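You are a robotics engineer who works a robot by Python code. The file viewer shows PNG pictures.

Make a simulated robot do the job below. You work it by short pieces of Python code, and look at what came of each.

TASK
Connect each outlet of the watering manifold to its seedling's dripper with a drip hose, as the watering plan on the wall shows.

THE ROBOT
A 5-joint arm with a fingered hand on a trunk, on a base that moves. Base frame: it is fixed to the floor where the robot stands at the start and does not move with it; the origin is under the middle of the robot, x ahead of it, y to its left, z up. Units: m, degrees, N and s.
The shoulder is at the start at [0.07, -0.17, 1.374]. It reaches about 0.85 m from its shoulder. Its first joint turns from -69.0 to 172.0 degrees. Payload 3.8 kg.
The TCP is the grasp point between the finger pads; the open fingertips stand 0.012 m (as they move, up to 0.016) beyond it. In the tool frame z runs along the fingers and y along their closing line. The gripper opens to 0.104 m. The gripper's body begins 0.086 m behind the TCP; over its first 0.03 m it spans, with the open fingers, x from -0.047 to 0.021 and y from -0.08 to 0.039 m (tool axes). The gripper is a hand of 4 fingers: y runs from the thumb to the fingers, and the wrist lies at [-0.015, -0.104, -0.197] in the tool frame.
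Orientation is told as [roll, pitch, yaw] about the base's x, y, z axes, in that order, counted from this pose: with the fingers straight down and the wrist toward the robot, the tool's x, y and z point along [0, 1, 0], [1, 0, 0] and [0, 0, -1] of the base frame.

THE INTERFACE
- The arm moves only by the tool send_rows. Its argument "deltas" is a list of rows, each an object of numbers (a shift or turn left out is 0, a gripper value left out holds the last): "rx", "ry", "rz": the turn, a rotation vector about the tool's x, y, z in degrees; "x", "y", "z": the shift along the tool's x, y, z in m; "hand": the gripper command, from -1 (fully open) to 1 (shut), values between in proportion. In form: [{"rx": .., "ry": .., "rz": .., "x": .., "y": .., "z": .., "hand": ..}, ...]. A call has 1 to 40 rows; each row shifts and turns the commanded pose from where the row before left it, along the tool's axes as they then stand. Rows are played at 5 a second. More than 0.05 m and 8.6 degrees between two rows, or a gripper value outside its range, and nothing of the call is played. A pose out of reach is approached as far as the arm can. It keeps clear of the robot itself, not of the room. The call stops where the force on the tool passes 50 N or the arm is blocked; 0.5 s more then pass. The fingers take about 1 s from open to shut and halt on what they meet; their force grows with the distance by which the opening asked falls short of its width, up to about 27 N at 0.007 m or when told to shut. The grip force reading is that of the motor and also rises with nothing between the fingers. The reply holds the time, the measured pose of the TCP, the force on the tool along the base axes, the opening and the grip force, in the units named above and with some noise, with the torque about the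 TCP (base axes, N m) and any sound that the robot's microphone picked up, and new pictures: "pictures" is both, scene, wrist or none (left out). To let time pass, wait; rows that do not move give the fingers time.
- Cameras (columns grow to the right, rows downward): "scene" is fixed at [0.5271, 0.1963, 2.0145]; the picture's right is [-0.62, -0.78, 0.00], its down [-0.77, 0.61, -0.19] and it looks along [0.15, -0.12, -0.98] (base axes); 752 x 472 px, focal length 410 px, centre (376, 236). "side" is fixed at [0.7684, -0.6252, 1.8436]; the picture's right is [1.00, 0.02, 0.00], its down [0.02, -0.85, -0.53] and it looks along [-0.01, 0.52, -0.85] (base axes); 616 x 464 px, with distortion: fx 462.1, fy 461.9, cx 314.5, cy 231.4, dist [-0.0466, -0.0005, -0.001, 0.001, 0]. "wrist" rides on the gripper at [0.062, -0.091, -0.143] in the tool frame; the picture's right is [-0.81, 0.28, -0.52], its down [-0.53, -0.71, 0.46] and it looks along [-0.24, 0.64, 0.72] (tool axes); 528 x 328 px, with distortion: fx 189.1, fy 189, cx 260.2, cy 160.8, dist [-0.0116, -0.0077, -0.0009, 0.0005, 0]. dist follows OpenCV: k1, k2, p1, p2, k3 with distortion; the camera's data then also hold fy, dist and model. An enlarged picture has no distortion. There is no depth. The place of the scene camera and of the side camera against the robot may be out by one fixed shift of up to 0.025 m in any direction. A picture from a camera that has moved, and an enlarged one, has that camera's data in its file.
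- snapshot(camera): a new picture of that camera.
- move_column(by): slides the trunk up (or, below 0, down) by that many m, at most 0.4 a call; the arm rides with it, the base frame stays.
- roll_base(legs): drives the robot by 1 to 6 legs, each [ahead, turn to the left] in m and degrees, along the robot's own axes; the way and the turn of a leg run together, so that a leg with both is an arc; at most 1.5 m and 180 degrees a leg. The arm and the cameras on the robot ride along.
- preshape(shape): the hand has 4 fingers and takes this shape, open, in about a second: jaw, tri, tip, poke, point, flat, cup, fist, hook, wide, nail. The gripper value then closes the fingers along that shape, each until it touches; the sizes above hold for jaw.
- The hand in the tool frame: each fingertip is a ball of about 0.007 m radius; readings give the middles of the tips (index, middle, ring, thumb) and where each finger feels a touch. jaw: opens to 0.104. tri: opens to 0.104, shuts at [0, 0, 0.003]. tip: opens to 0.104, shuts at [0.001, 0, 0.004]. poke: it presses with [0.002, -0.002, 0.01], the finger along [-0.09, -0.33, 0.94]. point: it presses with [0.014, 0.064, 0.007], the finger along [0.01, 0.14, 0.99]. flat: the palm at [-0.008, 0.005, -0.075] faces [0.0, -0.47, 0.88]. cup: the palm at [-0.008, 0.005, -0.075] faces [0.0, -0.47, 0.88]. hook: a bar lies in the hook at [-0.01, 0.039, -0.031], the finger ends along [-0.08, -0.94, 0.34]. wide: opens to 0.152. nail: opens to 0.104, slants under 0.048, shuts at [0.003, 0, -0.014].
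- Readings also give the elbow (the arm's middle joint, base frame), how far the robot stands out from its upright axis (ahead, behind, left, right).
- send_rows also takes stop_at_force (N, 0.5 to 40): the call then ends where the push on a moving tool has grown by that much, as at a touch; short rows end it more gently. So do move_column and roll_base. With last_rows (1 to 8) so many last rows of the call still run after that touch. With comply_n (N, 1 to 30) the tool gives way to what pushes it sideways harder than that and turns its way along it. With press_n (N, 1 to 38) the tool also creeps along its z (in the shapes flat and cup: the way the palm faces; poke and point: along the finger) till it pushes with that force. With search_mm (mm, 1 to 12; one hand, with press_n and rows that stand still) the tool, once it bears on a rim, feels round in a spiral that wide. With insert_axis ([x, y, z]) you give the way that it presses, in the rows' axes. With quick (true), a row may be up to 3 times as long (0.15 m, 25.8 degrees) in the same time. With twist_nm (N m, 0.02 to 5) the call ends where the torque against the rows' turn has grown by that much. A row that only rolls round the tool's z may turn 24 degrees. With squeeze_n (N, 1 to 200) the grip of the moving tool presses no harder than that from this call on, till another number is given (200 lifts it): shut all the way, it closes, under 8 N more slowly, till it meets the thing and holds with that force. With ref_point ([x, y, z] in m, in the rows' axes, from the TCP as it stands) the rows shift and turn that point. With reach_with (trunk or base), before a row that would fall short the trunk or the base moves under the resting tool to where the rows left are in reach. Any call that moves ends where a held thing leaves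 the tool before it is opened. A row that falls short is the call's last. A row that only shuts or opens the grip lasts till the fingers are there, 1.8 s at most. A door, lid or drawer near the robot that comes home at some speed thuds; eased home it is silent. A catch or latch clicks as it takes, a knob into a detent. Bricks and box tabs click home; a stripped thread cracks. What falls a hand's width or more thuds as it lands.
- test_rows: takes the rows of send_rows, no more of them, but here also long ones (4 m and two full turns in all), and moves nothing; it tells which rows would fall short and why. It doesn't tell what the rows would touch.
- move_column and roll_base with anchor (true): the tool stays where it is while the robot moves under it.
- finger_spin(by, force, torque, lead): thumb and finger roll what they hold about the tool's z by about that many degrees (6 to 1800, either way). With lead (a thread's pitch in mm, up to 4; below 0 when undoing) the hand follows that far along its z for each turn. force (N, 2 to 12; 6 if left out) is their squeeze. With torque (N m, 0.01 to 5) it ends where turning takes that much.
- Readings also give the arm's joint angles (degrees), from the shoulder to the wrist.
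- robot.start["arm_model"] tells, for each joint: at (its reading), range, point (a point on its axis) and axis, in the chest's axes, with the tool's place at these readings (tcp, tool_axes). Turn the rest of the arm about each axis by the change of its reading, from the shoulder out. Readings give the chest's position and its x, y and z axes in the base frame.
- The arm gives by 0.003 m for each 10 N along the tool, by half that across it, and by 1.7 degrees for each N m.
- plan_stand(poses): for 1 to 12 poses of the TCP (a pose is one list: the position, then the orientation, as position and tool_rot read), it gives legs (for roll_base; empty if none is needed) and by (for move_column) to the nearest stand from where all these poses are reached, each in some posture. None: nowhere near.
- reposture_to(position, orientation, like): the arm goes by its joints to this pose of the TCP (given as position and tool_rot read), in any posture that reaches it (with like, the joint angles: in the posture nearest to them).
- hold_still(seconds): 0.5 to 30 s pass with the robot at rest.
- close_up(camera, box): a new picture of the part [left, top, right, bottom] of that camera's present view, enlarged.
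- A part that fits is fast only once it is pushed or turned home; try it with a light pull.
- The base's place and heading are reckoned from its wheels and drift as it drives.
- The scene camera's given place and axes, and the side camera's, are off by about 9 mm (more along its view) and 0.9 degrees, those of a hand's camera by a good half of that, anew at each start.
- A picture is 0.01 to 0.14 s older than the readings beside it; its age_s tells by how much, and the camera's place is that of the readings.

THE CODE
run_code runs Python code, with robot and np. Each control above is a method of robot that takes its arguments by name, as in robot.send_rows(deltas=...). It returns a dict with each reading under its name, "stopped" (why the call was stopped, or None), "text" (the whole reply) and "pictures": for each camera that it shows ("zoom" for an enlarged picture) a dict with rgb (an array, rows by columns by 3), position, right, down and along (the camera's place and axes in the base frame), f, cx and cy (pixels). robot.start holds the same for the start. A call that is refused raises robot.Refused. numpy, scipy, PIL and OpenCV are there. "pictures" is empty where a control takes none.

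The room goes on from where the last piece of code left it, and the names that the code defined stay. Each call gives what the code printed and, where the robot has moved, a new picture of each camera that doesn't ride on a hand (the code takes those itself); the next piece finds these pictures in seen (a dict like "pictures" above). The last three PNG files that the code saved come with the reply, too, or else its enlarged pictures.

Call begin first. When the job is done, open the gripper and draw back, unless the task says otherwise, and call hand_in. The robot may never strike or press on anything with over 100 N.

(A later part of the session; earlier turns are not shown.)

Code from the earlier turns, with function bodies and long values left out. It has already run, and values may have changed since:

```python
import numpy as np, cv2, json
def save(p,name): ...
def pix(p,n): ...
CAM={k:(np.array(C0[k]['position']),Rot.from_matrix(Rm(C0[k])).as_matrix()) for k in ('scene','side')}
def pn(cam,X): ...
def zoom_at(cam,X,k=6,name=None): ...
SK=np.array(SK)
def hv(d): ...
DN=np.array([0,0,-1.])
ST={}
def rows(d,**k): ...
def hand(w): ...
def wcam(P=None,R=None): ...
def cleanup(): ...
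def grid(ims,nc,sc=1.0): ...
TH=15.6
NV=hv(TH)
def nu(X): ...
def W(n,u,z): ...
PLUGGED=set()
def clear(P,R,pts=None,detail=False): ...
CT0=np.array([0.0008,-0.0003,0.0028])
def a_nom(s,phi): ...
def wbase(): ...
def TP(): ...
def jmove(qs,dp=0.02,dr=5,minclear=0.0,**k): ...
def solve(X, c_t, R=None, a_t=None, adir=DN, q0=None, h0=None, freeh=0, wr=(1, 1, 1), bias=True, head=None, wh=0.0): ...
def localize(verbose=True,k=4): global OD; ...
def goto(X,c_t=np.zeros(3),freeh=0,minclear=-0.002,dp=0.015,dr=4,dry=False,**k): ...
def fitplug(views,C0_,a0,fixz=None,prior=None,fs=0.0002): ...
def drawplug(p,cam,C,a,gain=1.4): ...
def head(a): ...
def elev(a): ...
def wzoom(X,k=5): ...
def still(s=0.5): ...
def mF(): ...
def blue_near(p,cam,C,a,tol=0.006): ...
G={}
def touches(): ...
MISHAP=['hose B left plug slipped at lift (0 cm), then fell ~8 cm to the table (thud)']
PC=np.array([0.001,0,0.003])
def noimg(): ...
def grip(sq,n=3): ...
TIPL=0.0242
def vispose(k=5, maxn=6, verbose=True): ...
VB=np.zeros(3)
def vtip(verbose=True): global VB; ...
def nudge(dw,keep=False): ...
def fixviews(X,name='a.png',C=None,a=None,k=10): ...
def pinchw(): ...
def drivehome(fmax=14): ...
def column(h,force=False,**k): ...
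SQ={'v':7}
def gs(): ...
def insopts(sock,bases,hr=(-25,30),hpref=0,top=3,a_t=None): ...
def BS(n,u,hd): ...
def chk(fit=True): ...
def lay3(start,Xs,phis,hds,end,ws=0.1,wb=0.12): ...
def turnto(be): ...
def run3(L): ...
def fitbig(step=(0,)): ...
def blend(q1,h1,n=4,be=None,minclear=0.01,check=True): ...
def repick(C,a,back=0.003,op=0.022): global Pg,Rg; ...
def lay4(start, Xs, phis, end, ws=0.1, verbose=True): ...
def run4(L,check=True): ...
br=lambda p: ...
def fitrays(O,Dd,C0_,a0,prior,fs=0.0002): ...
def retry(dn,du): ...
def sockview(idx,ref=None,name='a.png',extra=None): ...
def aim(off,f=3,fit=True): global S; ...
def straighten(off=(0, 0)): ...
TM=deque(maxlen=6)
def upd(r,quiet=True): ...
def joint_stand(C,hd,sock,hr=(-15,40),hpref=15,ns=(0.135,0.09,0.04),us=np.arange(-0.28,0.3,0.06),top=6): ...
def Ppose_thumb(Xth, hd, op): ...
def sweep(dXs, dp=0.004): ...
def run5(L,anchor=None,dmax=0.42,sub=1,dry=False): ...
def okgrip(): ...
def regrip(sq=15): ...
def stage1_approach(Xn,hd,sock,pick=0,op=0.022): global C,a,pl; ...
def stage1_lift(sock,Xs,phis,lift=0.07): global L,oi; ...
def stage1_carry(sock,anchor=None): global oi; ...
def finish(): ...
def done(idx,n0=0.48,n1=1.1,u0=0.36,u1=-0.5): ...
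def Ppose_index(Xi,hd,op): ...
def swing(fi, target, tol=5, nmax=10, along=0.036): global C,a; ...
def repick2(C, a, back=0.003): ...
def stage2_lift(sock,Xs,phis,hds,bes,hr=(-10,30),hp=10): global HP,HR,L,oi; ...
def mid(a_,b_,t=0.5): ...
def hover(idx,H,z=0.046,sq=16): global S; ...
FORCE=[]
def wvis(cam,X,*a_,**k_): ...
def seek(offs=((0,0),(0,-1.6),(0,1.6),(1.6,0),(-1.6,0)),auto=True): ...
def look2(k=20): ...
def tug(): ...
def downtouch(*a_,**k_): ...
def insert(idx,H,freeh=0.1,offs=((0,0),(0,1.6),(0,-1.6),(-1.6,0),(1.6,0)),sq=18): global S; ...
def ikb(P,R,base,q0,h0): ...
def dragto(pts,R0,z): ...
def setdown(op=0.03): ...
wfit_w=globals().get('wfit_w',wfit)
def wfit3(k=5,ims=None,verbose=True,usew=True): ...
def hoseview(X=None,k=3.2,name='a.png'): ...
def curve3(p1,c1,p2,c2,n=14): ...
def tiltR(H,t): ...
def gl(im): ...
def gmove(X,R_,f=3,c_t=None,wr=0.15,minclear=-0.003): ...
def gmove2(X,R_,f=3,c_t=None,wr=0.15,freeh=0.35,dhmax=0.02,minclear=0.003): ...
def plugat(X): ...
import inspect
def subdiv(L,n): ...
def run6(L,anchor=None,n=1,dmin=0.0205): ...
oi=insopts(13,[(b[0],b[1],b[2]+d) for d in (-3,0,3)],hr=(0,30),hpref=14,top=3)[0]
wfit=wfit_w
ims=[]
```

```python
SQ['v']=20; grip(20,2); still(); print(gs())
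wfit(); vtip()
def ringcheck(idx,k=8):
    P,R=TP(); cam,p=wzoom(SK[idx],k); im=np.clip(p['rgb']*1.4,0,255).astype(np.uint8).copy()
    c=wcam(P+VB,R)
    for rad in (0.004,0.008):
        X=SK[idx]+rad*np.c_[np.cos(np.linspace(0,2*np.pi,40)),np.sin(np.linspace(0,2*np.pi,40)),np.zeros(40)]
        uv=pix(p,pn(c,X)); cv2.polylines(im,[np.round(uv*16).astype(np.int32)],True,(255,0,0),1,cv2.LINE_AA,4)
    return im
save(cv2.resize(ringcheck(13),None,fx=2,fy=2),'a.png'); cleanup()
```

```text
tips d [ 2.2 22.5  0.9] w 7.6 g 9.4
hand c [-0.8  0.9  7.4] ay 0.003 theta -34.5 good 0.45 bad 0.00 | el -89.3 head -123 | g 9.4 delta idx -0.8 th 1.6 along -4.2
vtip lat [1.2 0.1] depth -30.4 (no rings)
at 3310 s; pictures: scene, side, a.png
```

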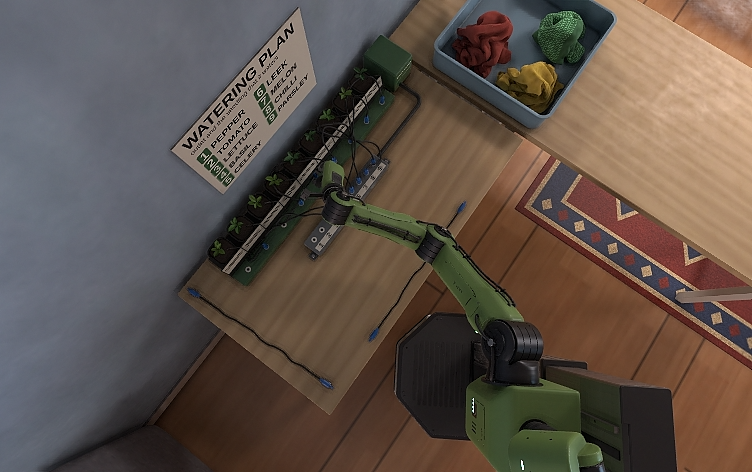

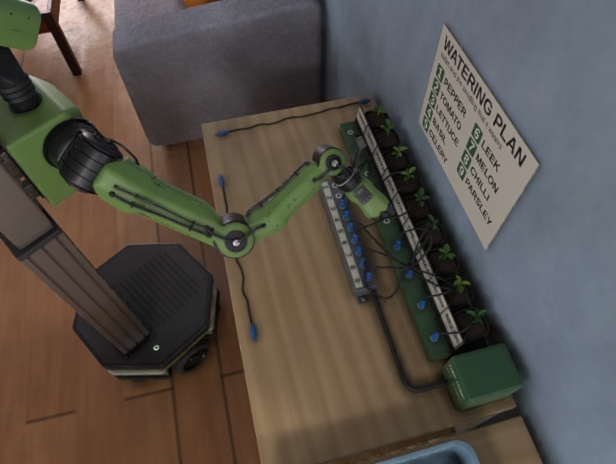

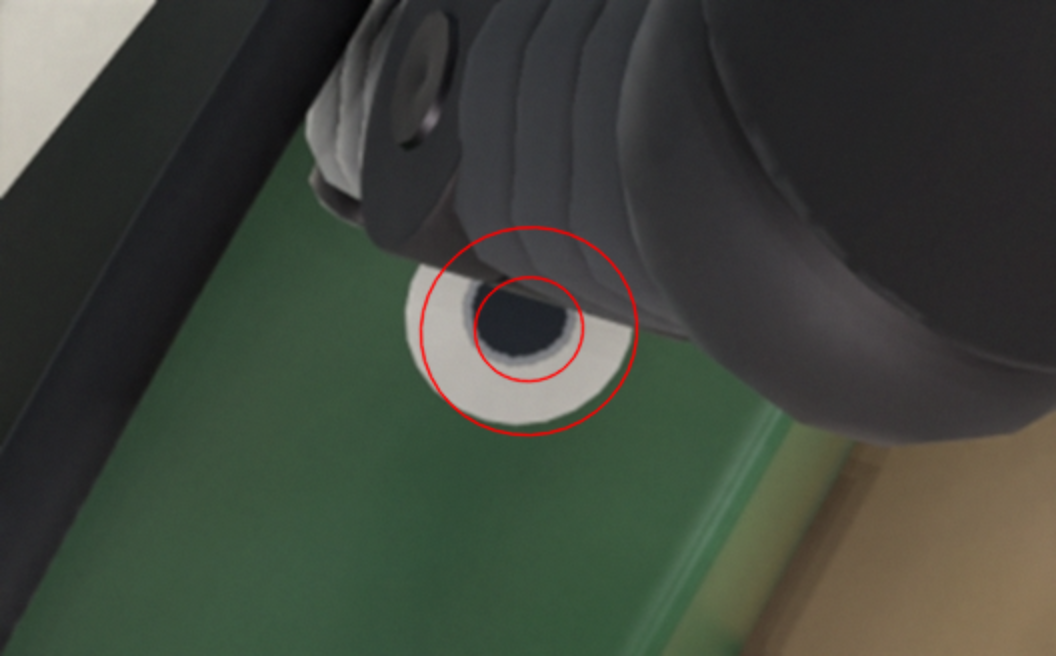

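```python
FORCE[:]=[]
S=SK[13]+NV*0.0003
r=seek(((0,0),(0,1.6),(0,-1.6),(-1.6,0),(1.6,0))); print(r)
look2()
```

```text
hand c [-0.9  0.9  7.6] ay 0.002 theta -34.5 good 0.44 bad 0.00 | el -89.3 head -125 | g 9.4 delta idx -0.7 th 1.6 along -4.4
vtip lat [1.  0.1] depth -30.2 (no rings)
vtip lat [-0.7  0.2] depth -4.5 (no rings)
vtip lat [-1.1  1.2] depth -3.3 (no rings)
vtip lat [ 1.2 -0.3] depth -1.4 (no rings)
vtip lat [-0.  -0.5] depth -3.3 (no rings)
push stop  Fz 1.9 depth 3.6 lat [-0.1 -0.6] F nu [ 0.2 -0.2  1.3] w 6.9 g 8.4 
hand c [-0.6  0.5  7.4] ay -0.005 theta -33.1 good 0.44 bad 0.00 | el -88.7 head 27 | g 8.4 delta idx -0.4 th 1.7 along -3.9
vtip lat [ 0.5 -0.2] depth 3.8 (no rings)
push free  Fz 4.0 depth 6.2 lat [1.  1.3] F nu [0.  1.2 3.4] w 5.8 g 19.5 
hand c [-2.4  0.3  7. ] ay 0.015 theta -32.3 good 0.42 bad 0.00 | el -87.5 head -4 | g 19.5 delta idx -2.1 th 4.5 along -4.0
vtip lat [-0.3  0.6] depth 6.9 (no rings)
tips d [ 6.  20.8  2.8] w 5.8 g 19.5
vtip lat [ 0.9 -0.1] depth 6.2 (no rings)
recentre [ 0.7  0.9 -0. ]
hand c [-2.5  0.   8. ] ay 0.017 theta -31.4 good 0.50 bad 0.00 | el -86.8 head -1 | g 14.6 delta idx -0.4 th 1.3 along -5.9
vtip lat [ 1.3 -0.7] depth 5.8 (no rings)
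tips d [ 1.4 22.7  1.1] w 12.7 g 14.6
push stop  Fz 2.3 depth 7.7 lat [ 2.1 -0.3] F nu [-0.6 -0.5  3.5] w 12.5 g 15.6 
hand c [-2.3  0.1  7.5] ay 0.023 theta -34.4 good 0.50 bad 0.00 | el -88.6 head -57 | g 15.6 delta idx -0.3 th 1.5 along -5.4
vtip lat [ 0.8 -0.9] depth 7.2 (no rings)
push stop  Fz 3.3 depth 7.3 lat [ 0.7 -0.8] F nu [ 0.1 -0.9  3.8] w 12.6 g 15.2 
hand c [-2.2  0.2  7.3] ay 0.025 theta -35.4 good 0.49 bad 0.00 | el -88.3 head -75 | g 15.2 delta idx -0.2 th -0.1 along -5.3
vtip lat [ 0.3 -1.1] depth 7.1 (no rings)
push free snap Fz 9.6 depth 12.7 lat [ 0.5 -0.1] F nu [-0.1 -1.8  8.8] w 12.8 g 14.9 
hand c [-2.   0.2  6.9] ay 0.014 theta -36.2 good 0.53 bad 0.00 | el -88.7 head -102 | g 14.9 delta idx -0.2 th -0.1 along -4.8
vtip lat [ 0.1 -0. ] depth 12.2 (no rings)
touch [([1.2, 6.7, 3.0], 'z 52.7'), None, None, ([1.8, -7.3, 2.2], 'z 53.6')]
snapped True tips d [-0.2 23.   0.4] w 12.8 g 14.9
True
at 3335 s; pictures: scene, side, a.png
```

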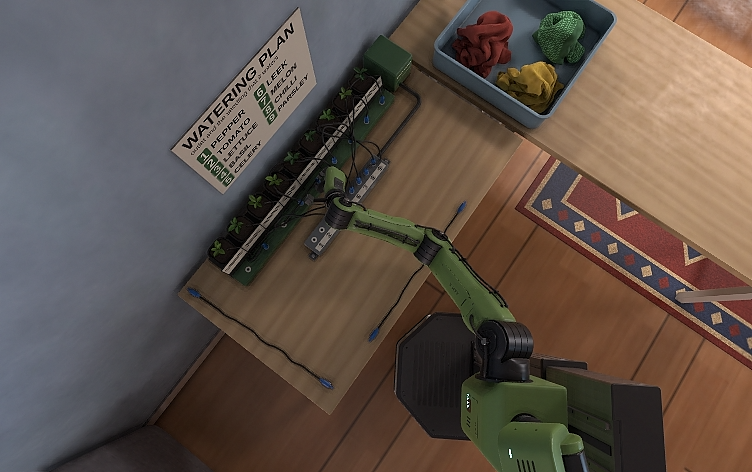

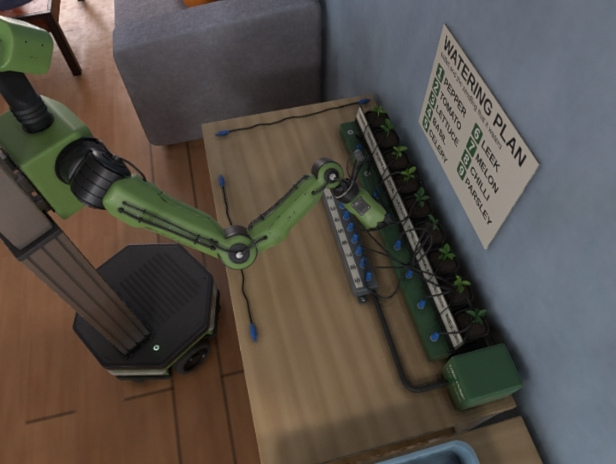

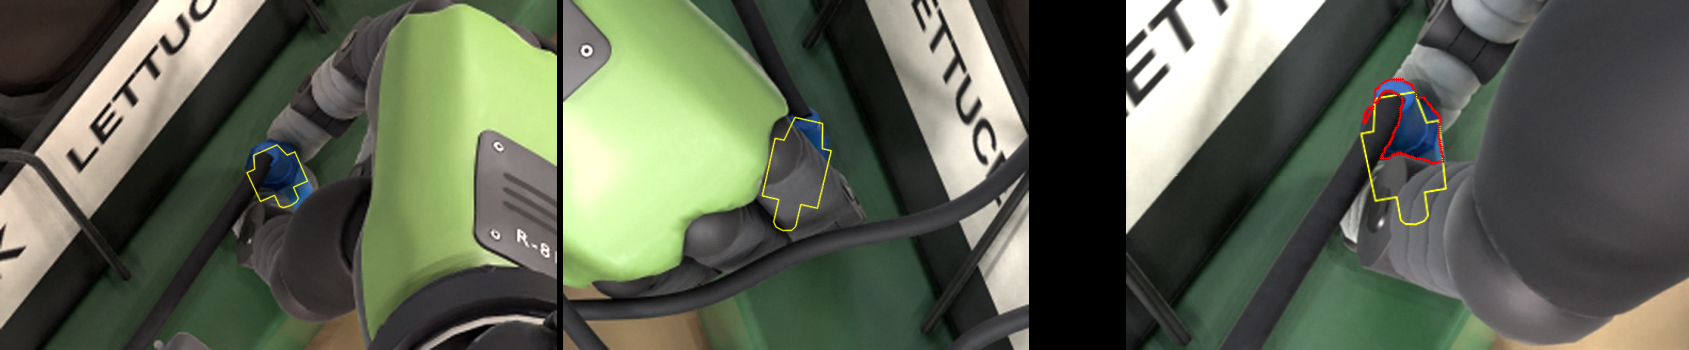

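```python
done(13)
X=W(0.92,0.0,0.82)
p1=zoom_at('scene',X,3.5); p2=zoom_at('side',X,3.2)
save(grid([gl(p1['rgb']),cv2.resize(gl(p2['rgb']),(int(616*472/464),472))],2),'b.png'); cleanup()
```

```text
tug Fz 0.8 after 9 steps
back F [-0.1  0.4 -0.3]
lifted to [ 0.92  -0.191  1.001] F [ 0.1 -0.  -0.3] None
at 3372 s; pictures: scene, side, a.png, b.png
```

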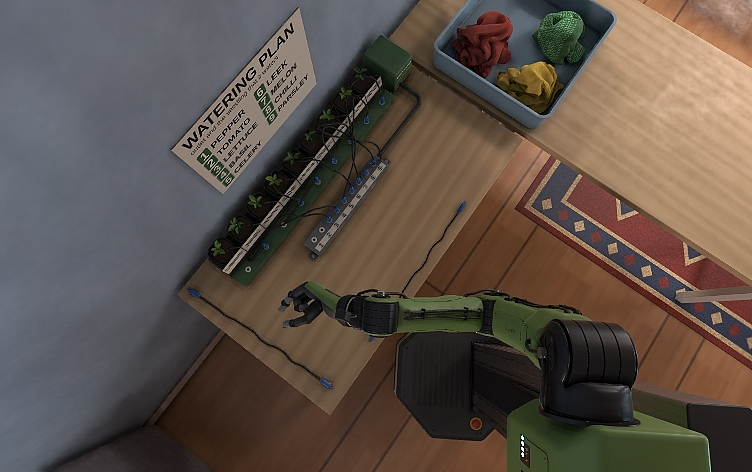

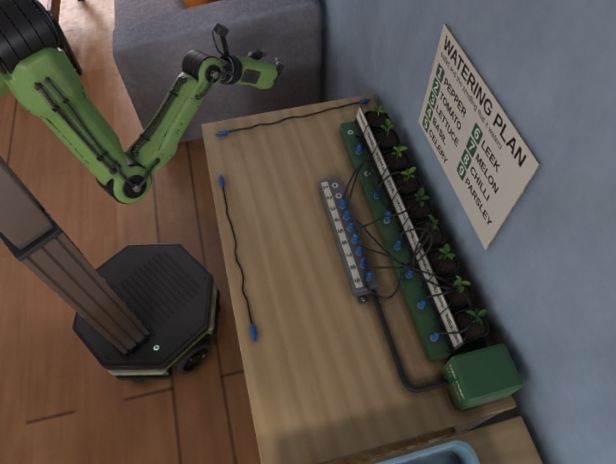

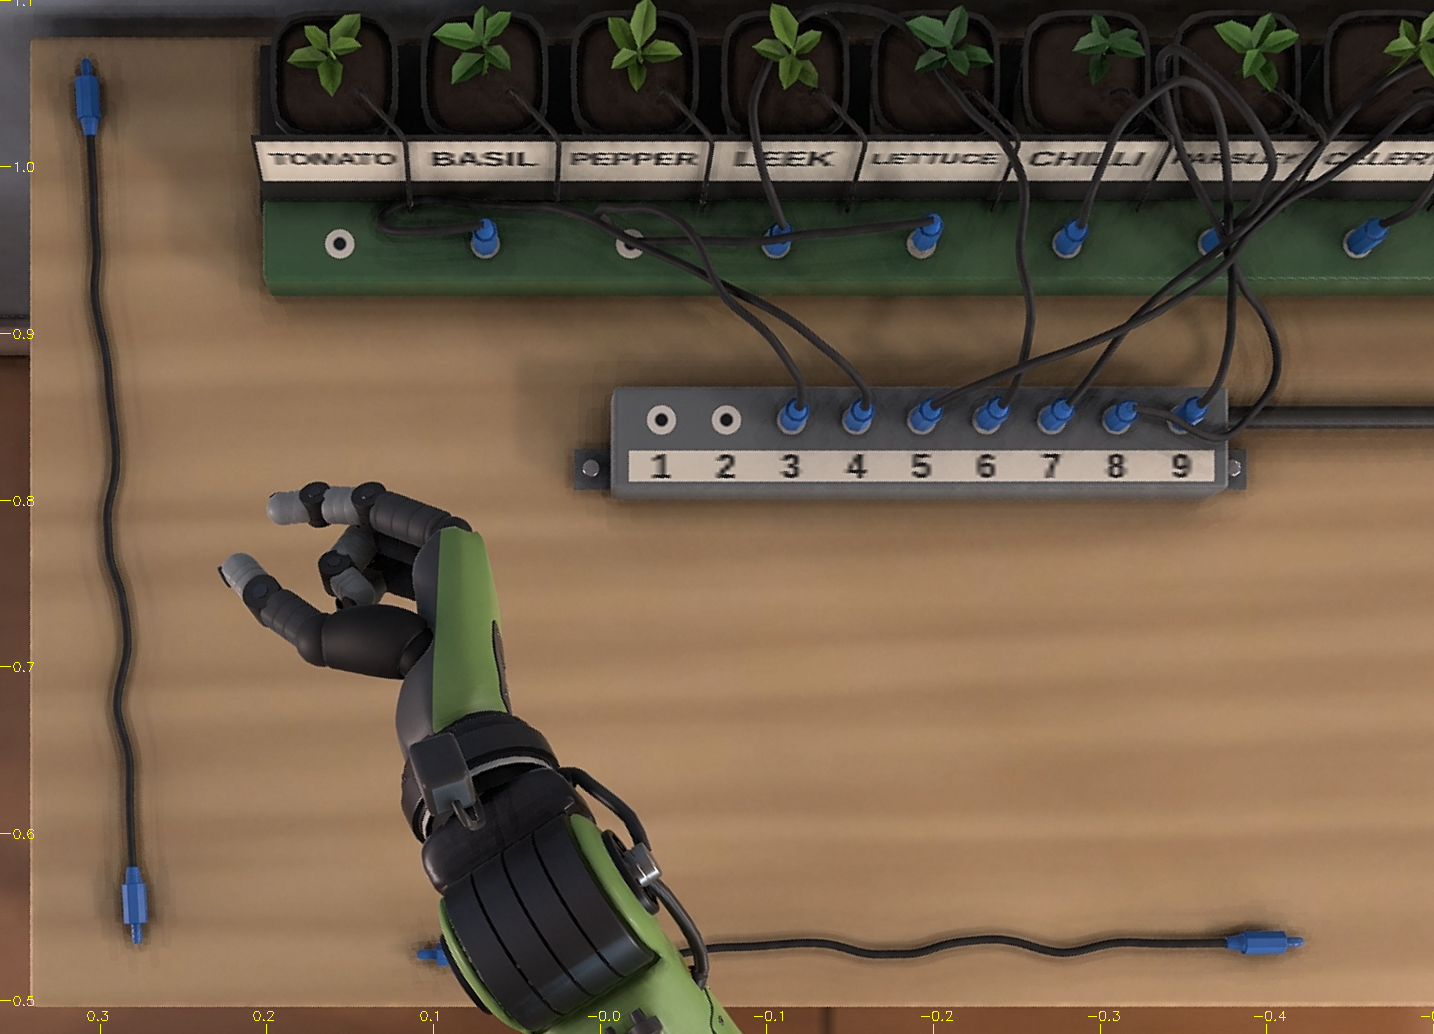

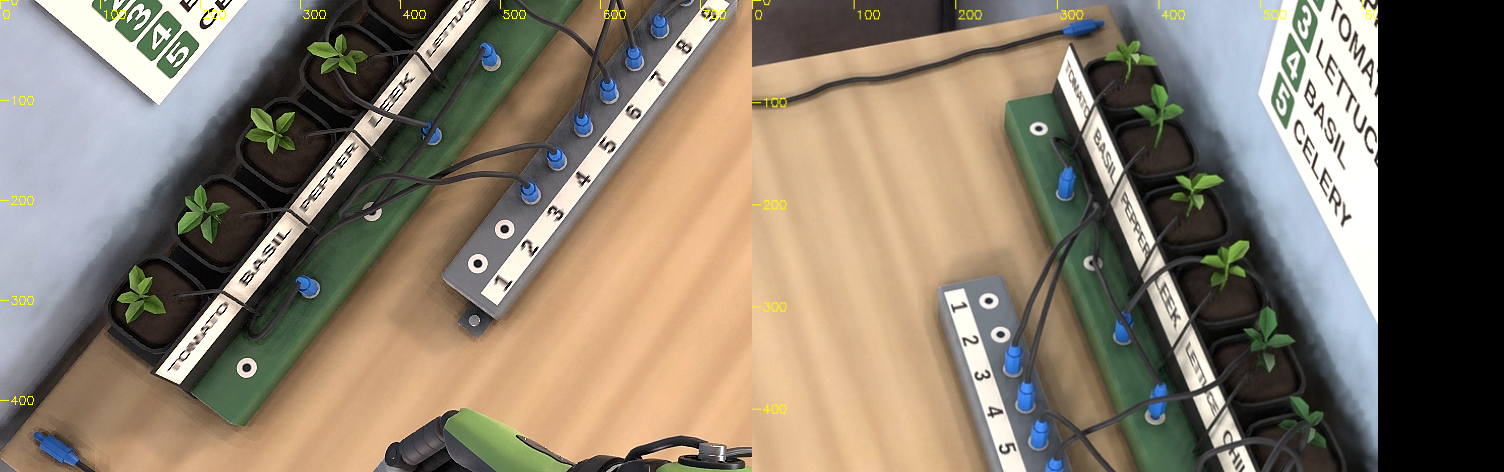

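```python
ims=[]
for i in (13,12,14):
    for c in ('side','scene'):
        p=zoom_at(c,SK[i]+[0,0,0.018],16); Cn=SK[i]+[0,0,0.0135]
        ims.append(np.clip(p['rgb']*1.5,0,255).astype(np.uint8))
save(grid([cv2.resize(i,(int(i.shape[1]*330/i.shape[0]),330),interpolation=cv2.INTER_AREA) for i in ims[0::2]+ims[1::2]],3),'a.png'); cleanup()
```

```text
at 3372 s; pictures: a.png
```

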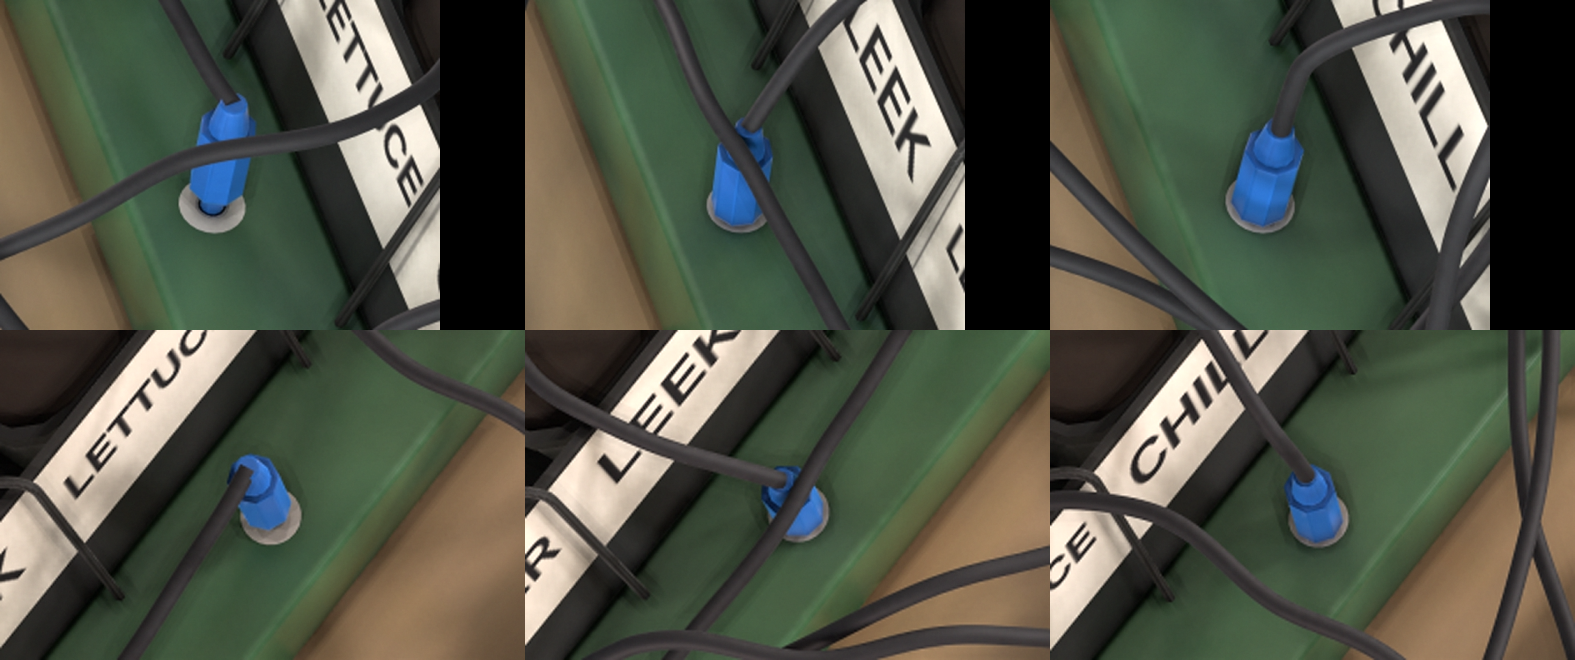

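```python
MISHAP.append('lettuce plug came ~6 mm back out during my test pull; re-seated') if isinstance(MISHAP,list) else print(MISHAP)
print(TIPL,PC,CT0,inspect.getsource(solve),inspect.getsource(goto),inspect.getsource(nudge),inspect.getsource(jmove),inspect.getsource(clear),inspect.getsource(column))
sockview(13,14)
```

```text
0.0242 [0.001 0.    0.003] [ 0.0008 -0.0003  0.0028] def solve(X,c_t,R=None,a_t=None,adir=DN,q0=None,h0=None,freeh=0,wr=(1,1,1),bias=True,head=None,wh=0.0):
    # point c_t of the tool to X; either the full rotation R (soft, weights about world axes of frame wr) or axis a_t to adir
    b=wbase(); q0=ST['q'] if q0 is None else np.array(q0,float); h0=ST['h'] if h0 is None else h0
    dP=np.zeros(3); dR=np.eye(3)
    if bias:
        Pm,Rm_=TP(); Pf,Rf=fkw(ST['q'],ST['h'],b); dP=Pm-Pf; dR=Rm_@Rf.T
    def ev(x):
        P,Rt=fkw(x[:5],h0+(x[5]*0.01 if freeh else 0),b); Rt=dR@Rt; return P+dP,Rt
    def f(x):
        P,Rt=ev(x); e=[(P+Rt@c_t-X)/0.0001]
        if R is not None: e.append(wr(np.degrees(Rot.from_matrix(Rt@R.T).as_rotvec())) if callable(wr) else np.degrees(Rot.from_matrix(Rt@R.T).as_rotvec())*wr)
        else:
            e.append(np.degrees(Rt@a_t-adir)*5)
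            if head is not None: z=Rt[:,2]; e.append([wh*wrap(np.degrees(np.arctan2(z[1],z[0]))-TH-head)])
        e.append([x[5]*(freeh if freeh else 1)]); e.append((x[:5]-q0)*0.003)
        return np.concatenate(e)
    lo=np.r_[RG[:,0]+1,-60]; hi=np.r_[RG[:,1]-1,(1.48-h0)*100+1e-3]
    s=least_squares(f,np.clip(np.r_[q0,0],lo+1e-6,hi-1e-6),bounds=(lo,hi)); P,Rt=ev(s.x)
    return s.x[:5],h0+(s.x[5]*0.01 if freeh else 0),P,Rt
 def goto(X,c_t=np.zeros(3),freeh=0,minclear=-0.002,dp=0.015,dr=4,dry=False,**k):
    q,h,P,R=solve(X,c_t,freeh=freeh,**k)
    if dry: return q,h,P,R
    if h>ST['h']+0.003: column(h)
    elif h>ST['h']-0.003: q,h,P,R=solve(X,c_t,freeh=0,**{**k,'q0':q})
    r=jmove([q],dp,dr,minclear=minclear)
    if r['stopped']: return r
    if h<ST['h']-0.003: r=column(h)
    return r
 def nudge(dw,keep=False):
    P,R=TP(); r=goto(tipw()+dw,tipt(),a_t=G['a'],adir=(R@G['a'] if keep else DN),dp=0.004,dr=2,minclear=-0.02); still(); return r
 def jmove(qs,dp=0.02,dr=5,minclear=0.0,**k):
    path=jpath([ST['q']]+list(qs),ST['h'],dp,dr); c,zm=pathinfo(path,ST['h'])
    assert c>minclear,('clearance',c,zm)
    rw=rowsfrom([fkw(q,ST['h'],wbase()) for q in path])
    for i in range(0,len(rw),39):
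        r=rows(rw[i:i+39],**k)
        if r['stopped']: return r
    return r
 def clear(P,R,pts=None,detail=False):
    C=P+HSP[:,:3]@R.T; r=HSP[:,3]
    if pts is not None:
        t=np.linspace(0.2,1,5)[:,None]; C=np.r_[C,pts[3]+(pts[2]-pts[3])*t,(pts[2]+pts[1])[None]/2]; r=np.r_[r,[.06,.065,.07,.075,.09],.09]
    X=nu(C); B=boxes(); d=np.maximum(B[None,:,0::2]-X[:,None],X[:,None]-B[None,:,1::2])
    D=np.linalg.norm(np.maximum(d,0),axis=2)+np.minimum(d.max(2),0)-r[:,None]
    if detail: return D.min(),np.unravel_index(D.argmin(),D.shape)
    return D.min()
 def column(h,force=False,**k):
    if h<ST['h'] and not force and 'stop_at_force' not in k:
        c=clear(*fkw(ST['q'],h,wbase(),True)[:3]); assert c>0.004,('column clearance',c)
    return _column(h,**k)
at 3372 s; pictures: a.png
```

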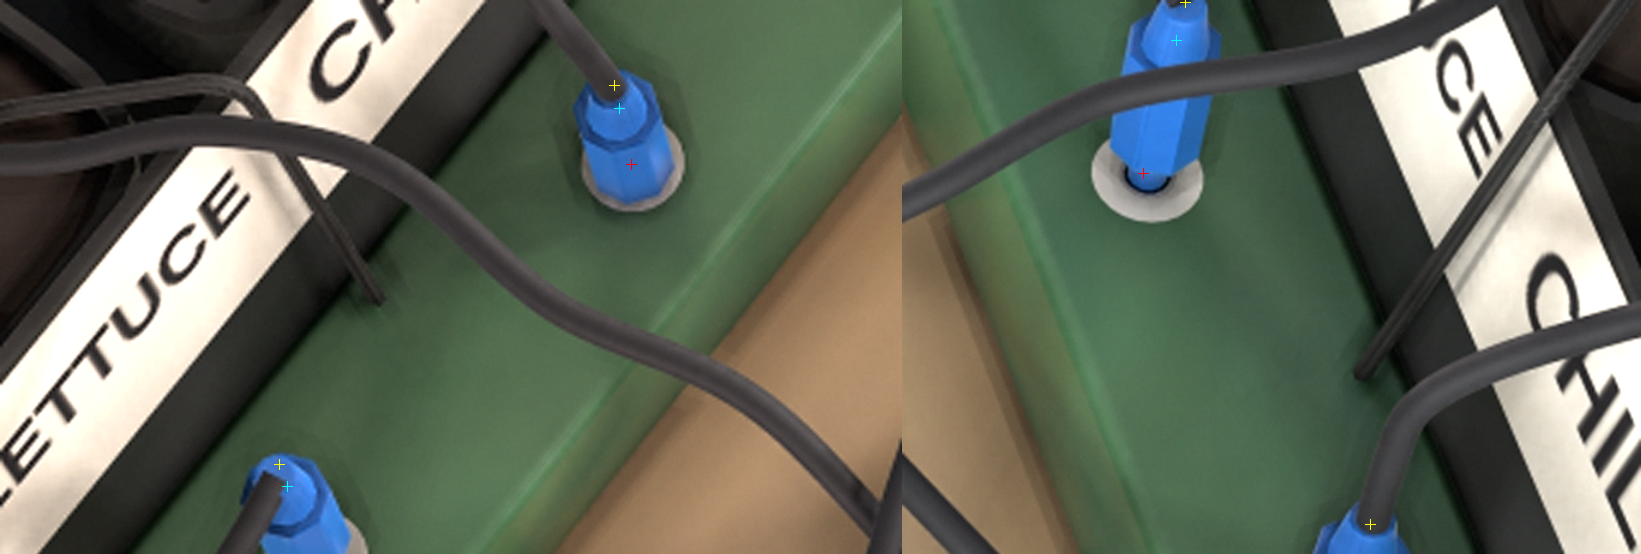

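```python
def fitstand(idx,up=0.0,show_=True,k=18):
    C=SK[idx]+[0,0,TIPL-0.0122+up]; a=DN.copy(); views=[]
    for c in CAM:
        p=zoom_at(c,C,k); m=blue_near(p,c,C,a,0.005); views.append((c,p,m))
    C1,a1,g,bad=fitplug(views,C,a)
    print(idx,'C-S',(nu(C1-SK[idx])*1000).round(1),'tilt %.1f head %.0f good %.2f bad %.2f'%(90+elev(a1),head(a1),g,bad),'tip',(nu(C1+a1*TIPL-SK[idx])*1000).round(1))
    return C1,a1,[np.clip(drawplug(p,c,C1,a1)*1.3,0,255).astype(np.uint8)[:460] for c,p,_ in views]
C13,a13,im=fitstand(13,0.008); _,_,im2=fitstand(14); 
save(grid([cv2.resize(i,None,fx=0.7,fy=0.7) for i in im+im2],2),'a.png'); cleanup()
G['a']=a_nom(-1,56); G['c']=PC+G['a']*0.004
b=wbase(); oi=insopts(13,[(b[0],b[1],b[2]+d) for d in (0,)],hr=(5,30),hpref=15,top=3)[0]
```

```text
13 C-S [ 0.3  0.3 21.1] tilt 2.2 head -101 good 0.65 bad 0.00 tip [ 0.1 -0.6 -3.1]
14 C-S [ 0.3  0.1 11.9] tilt 1.6 head -103 good 0.81 bad 0.00 tip [  0.1  -0.5 -12.3]
   cost 0.46 base n,u [0.137 0.02 ] hd 32 | H 15 h 1.06 q [ 31.  45.  79. -86. 103.] cond 0.38 clear 0.009
   cost 0.49 base n,u [0.137 0.02 ] hd 32 | H 14 h 1.03 q [ 34.  46.  80. -90. 101.] cond 0.38 clear 0.004
   cost 0.50 base n,u [0.137 0.02 ] hd 32 | H 17 h 1.09 q [ 28.  45.  77. -82. 104.] cond 0.37 clear 0.009
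at 3372 s; pictures: a.png
```

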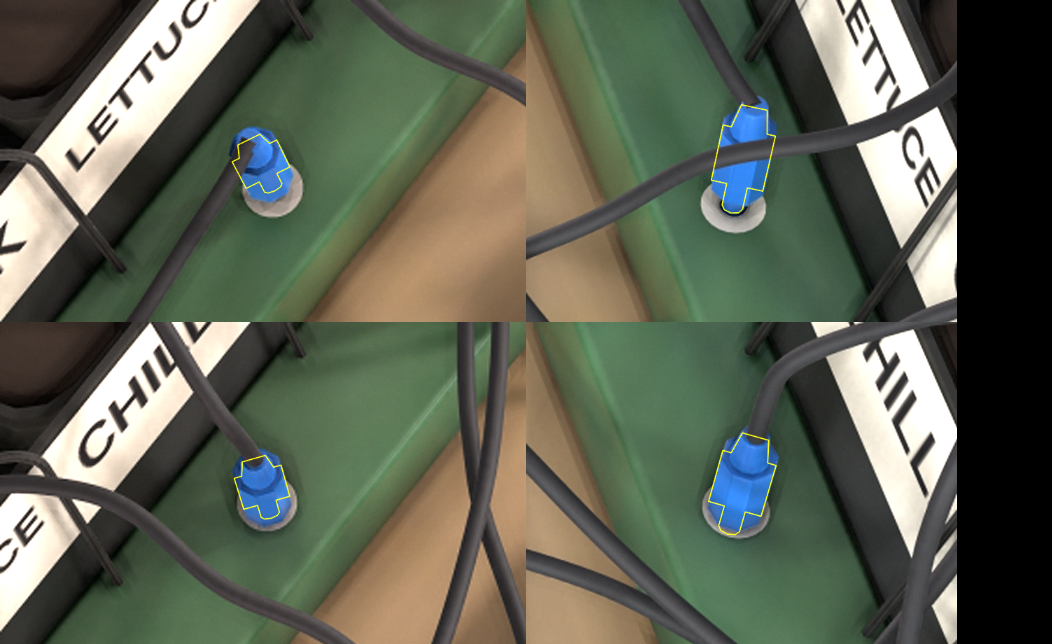

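```python
S=SK[13].copy(); TM.clear()
rows([{'hand':hand(0.023)},{}],squeeze_n=200)
Pin=C13+np.array([0,0,0.004])
q2,h2,P2,R2=solve(Pin,PC,a_t=G['a'],q0=oi['q2'],h0=oi['h2']+0.012,freeh=0.1,head=15,wh=0.3,bias=False); print(q2.round(1),h2)
bk=-hv(TH+15)
qb,hb,Pb,Rb=solve(Pin+bk*0.026+[0,0,0.012],PC,R=R2,q0=q2,h0=h2,wr=lambda v:v*[1,1,0.2],bias=False); print(qb.round(1),hb)
column(1.42); jmove([qb],dp=0.03,dr=7,minclear=0.05); column(hb+0.16); still(); localize()
column(hb+0.08); still(); localize()
PLUGGED.discard(13)
r=upd(robot.move_column(by=float(hb+0.03-ST['h']),stop_at_force=3)); still(); print(r['stopped'],nu(mF()),nu(pinchw()-Pin))
fixviews(C13,'a.png',C13,a13,k=12); cleanup()
```

```text
[ 31.6  45.6  79.2 -87.1 102.5] 1.0705035415018174
[ 28.9  47.4  86.  -94.8 107.1] 1.0705035415018174
no rings
no rings
None [ 0.0352 -0.1344  0.14  ] [-0.0256 -0.0076  0.0394]
at 3387 s; pictures: scene, side, a.png
```

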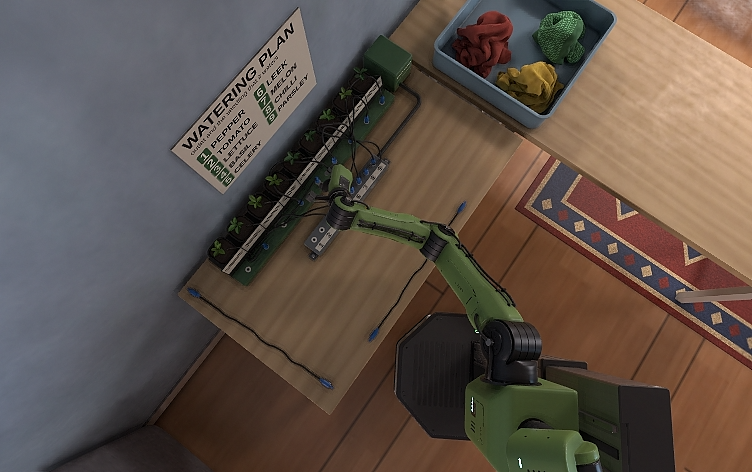

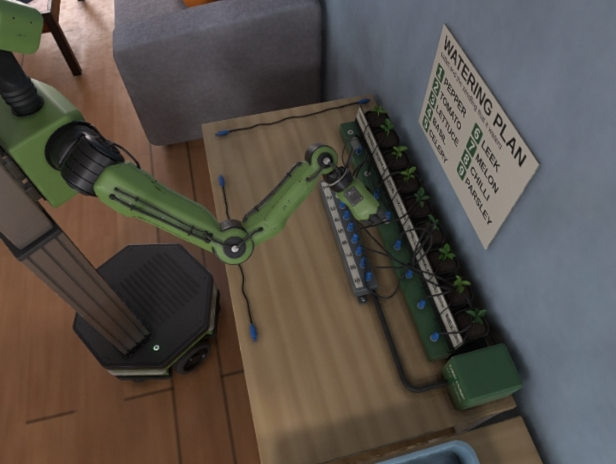

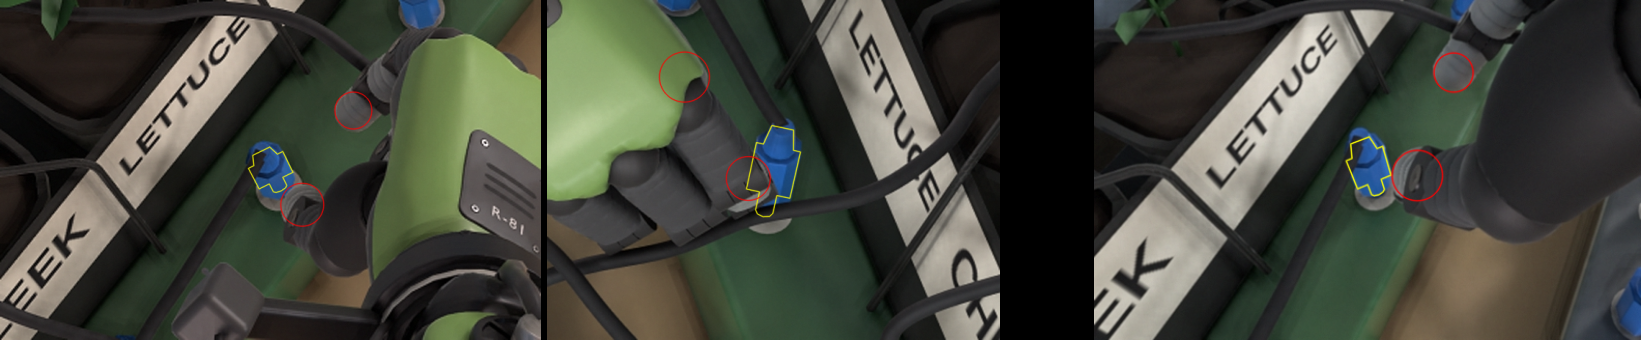

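```python
dz=(pinchw()-Pin)[2]
r=upd(robot.move_column(by=float(0.008-dz),stop_at_force=3)); still(); print(r['stopped'],nu(mF()).round(1),nu(pinchw()-Pin)); touches()
q,_,P,R=solve(Pin+bk*0.010+[0,0,0.003],PC,R=R2,wr=lambda v:v*[1,1,0.2]); jmove([q],dp=0.003,dr=2,minclear=-0.02); still(); print(nu(mF()).round(1),nu(pinchw()-Pin)); touches()
fixviews(C13,'a.png',C13,a13,k=16); cleanup()
```

```text
None [0.1 0.3 1. ] [-0.0263 -0.0087  0.0068]
[-0.7  0.3  0.2] [-0.0093 -0.0009  0.0039]
at 3393 s; pictures: scene, side, a.png
```

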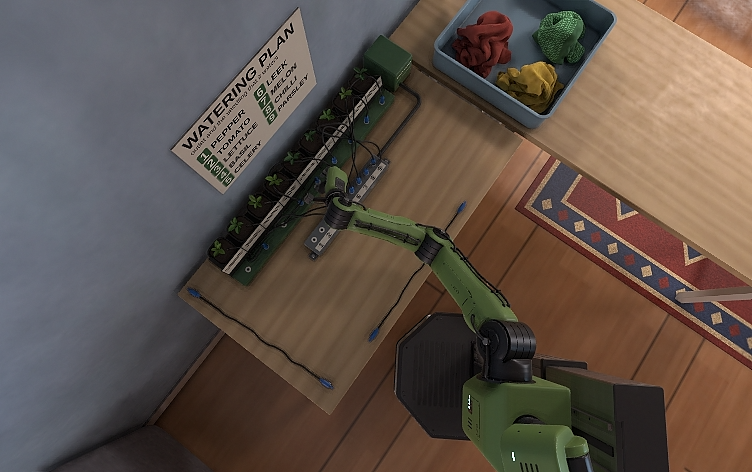

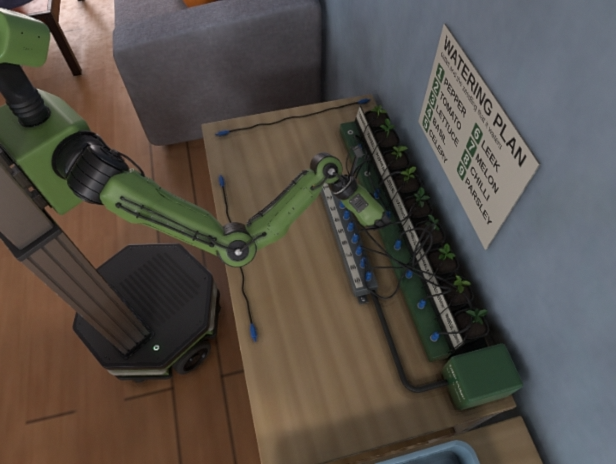

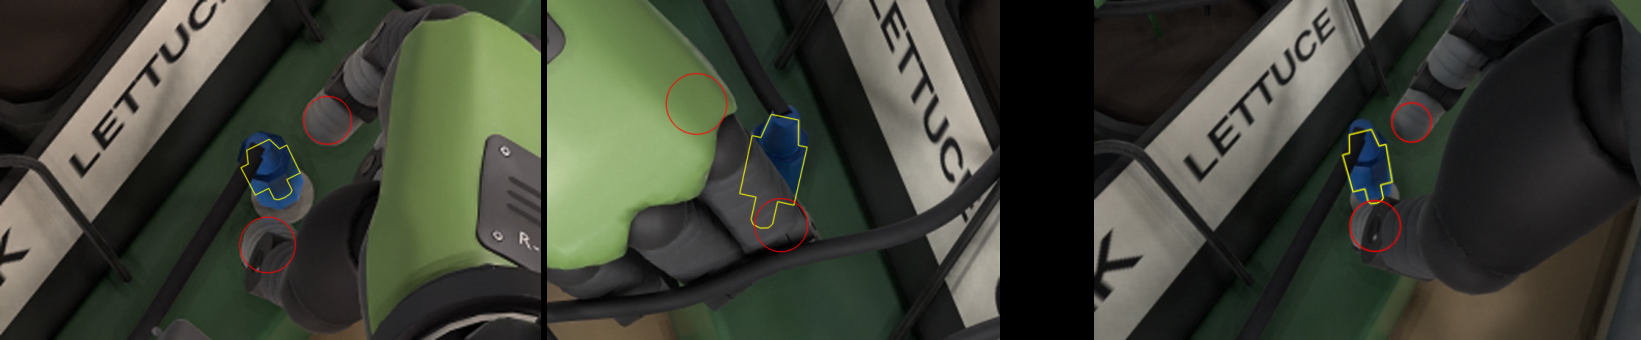

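```python
for i in range(3):
    d=Pin-pinchw()
    if np.linalg.norm(d)<0.0007: break
    P,R=TP(); q,_,P,R=solve(P+R@PC+d,PC,R=R2,wr=lambda v:v*[1,1,0.2]); jmove([q],dp=0.003,dr=2,minclear=-0.02); still(); print(nu(mF()).round(1),(nu(pinchw()-Pin)*1000).round(1)); touches()
P,R=TP(); G['c']=R.T@(C13-P); G['a']=R.T@a13; print(G['c']*1000,G['a']); VB=np.zeros(3)
ims=[]; wfit(ims=ims); wfit3(ims=ims)
save(grid([cv2.resize(i,(int(i.shape[1]*330/i.shape[0]),330)) for i in ims],4),'a.png'); cleanup()
```

```text
[-0.4  0.1  0. ] [ 0.6 -0.5 -0.7]
[-0.4  0.3  0.1] [-0.1  0.7  0.9]
[-0.4  0.5  0.5] [ 0.6  0.4 -0.4]
[-1.6114  0.1937  5.5898] [-0.5771  0.037   0.8158]
hand c [-0.2  0.   5.3] ay 0.010 theta -35.1 good 0.50 bad 0.00 | el -89.0 head -135 | g 0.1 delta idx 0.7 th 0.9 along -1.5
fit3 (3) c [-1.  -0.   5.6] ay 0.026 theta -33.8 good 0.39 bad 0.05 | el -88.5 head -56
at 3396 s; pictures: scene, side
```

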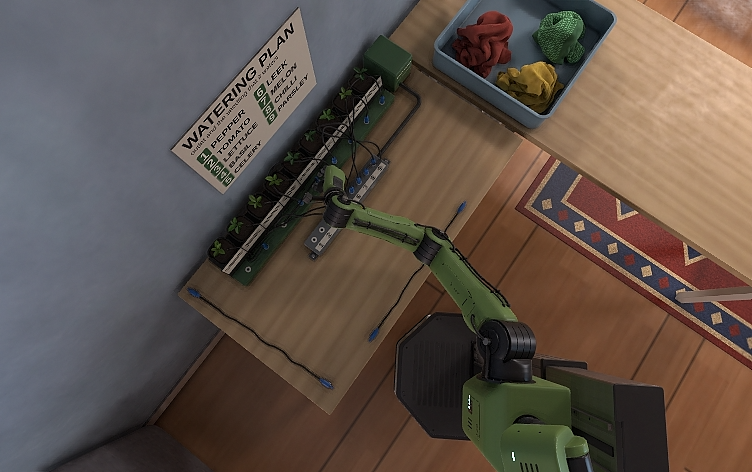

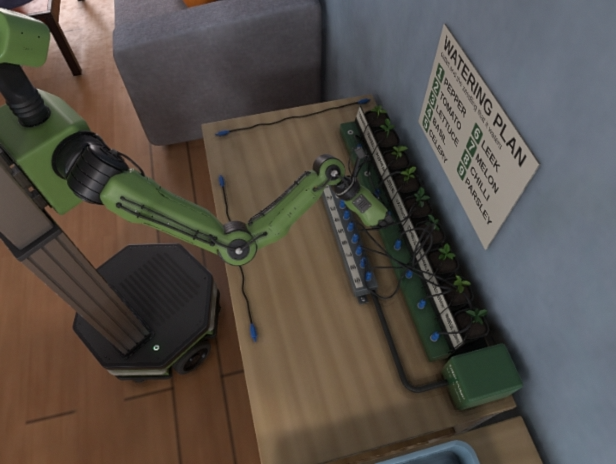

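```python
F0=np.mean([ (still(),mF())[1] for _ in range(3)],0); print('baseline',nu(F0).round(2))
TM.clear(); SQ['v']=15; rows([{'hand':hand(0.014)},{'hand':1.0},{},{}],squeeze_n=15); still(); still(); wfit(); vtip(); print(gs(),nu(mF()).round(1))
r=drivehome(); print(r,gs())
```

```text
baseline [-0.29  0.3  -0.02]
hand c [-0.5  0.5  6.1] ay 0.023 theta -34.0 good 0.47 bad 0.00 | el -88.7 head -61 | g 15.5 delta idx 0.0 th 1.8 along -3.5
vtip lat [ 1.1 -0.7] depth 2.2 (no rings)
tips d [ 0.8 22.1  1.9] w 10.9 g 15.5 [ 0.3 -0.6  1.4]
push free  Fz 6.3 depth 8.0 lat [ 0. -1.] F nu [ 0.1 -0.8  6.1] w 11.0 g 15.0 
hand c [-0.2  0.8  6. ] ay 0.019 theta -34.5 good 0.42 bad 0.00 | el -88.6 head -75 | g 15.0 delta idx 0.3 th 1.1 along -3.1
vtip lat [ 0.1 -1.2] depth 7.7 (no rings)
push free snap Fz 8.9 depth 13.7 lat [ 1.1 -0.5] F nu [ 0.4 -2.1  9.5] w 11.0 g 15.1 
hand c [0.3 1.  5.6] ay 0.001 theta -34.7 good 0.40 bad 0.00 | el -89.7 head -69 | g 15.1 delta idx 0.5 th 1.3 along -2.4
vtip lat [ 1.1 -0.1] depth 13.0 (no rings)
touch [([1.3, 7.4, 4.5], 'z 48.3'), None, None, ([2.8, -5.8, 2.3], 'z 50.9')]
True tips d [ 0.3 22.7  1.1] w 11.0 g 15.1
at 3404 s; pictures: scene, side, 5026_zoom.png, 5029_zoom.png, 5032_zoom.png
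```

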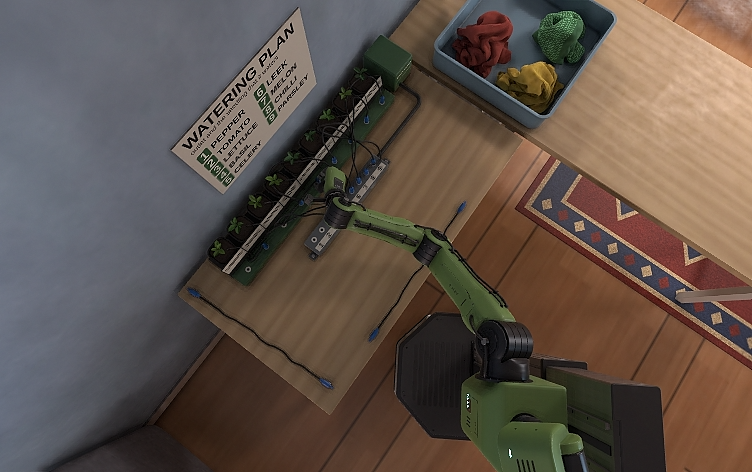

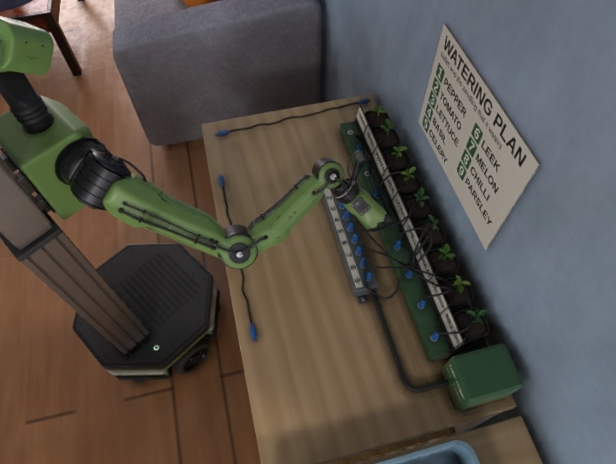

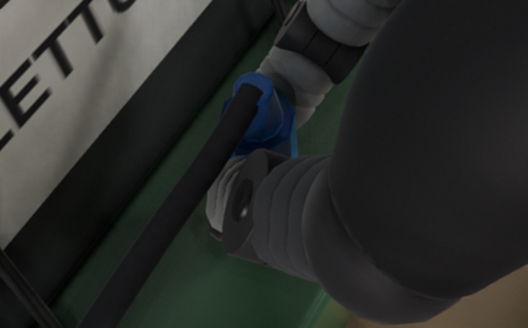

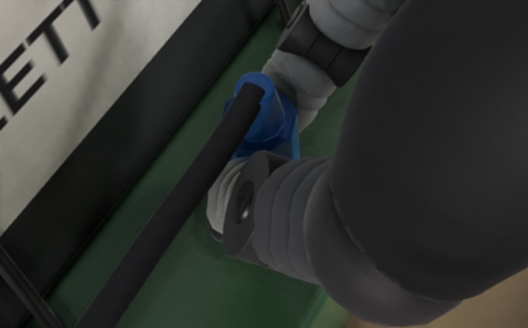

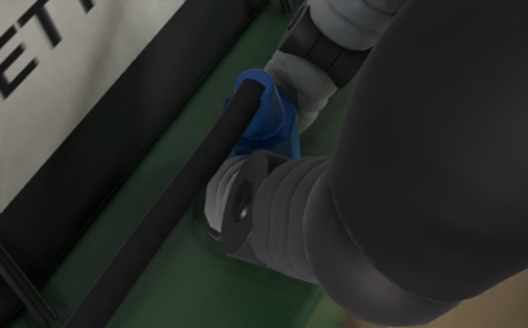

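```python
z0=TP()[0][2]
def step(dz):
    r=robot.move_column(by=float(dz)); hd=r.get('heard',''); upd(r); r=still(0.6); print('dz %.1f h %.4f z %.1f F %s %s %s'%(dz*1000,ST['h'],(TP()[0][2]-z0)*1000,nu(mF()).round(1),hd,r.get('heard','')), gs())
step(-0.001)
for i in range(9):
    step(0.0008)
    if mF()[2]<-1.3: break
noimg()
```

```text
dz -1.0 h 1.0512 z -0.1 F [-0.9 -2.7 10.8]   tips d [ 0.3 22.7  1.1] w 11.1 g 15.1
dz 0.8 h 1.0512 z 0.0 F [-0.8 -2.3  9.3]   tips d [ 0.3 22.7  1.1] w 11.0 g 14.6
dz 0.8 h 1.0512 z 0.1 F [-0.8 -2.1  8.1]   tips d [ 0.3 22.7  1.1] w 11.0 g 15.1
dz 0.8 h 1.0512 z 0.1 F [-0.9 -2.2  8. ]   tips d [ 0.3 22.7  1.1] w 11.0 g 15.3
dz 0.8 h 1.0512 z 0.3 F [-1.2 -1.5  6.4]   tips d [ 0.3 22.7  1.1] w 11.0 g 14.6
dz 0.8 h 1.0542 z 0.4 F [-1.  -1.3  5.4]   tips d [ 0.3 22.7  1.1] w 11.0 g 15.1
dz 0.8 h 1.0542 z 0.4 F [-1.1 -1.3  5.3]   tips d [ 0.3 22.7  1.1] w 11.0 g 14.8
dz 0.8 h 1.0542 z 0.5 F [-1.4 -0.7  4. ]   tips d [ 0.3 22.7  1.1] w 10.9 g 14.9
dz 0.8 h 1.0555 z 0.9 F [-1.1 -0.6  2.9]   tips d [ 0.3 22.7  1.1] w 10.9 g 14.9
dz 0.8 h 1.0555 z 0.9 F [-1.3 -0.9  2.6]   tips d [ 0.3 22.7  1.1] w 10.9 g 15.0
at 3415 s; pictures: scene, side, z.png
```

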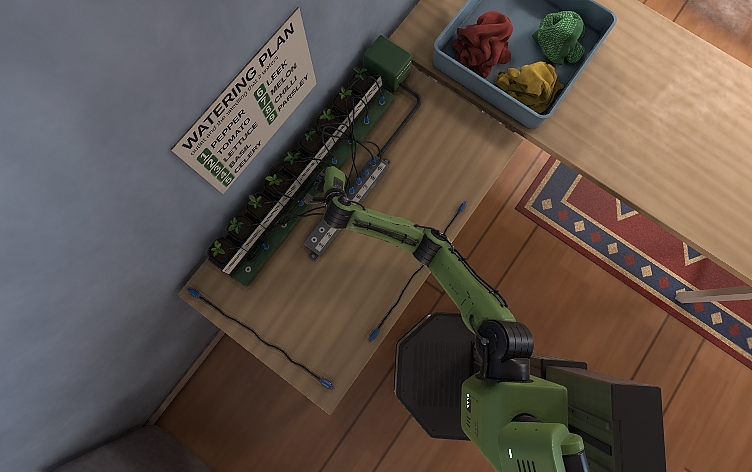

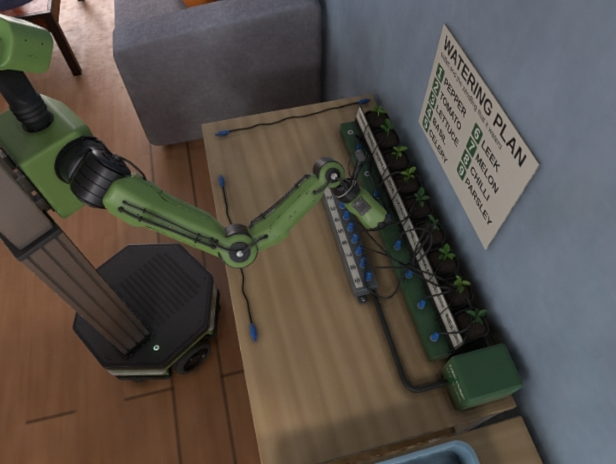

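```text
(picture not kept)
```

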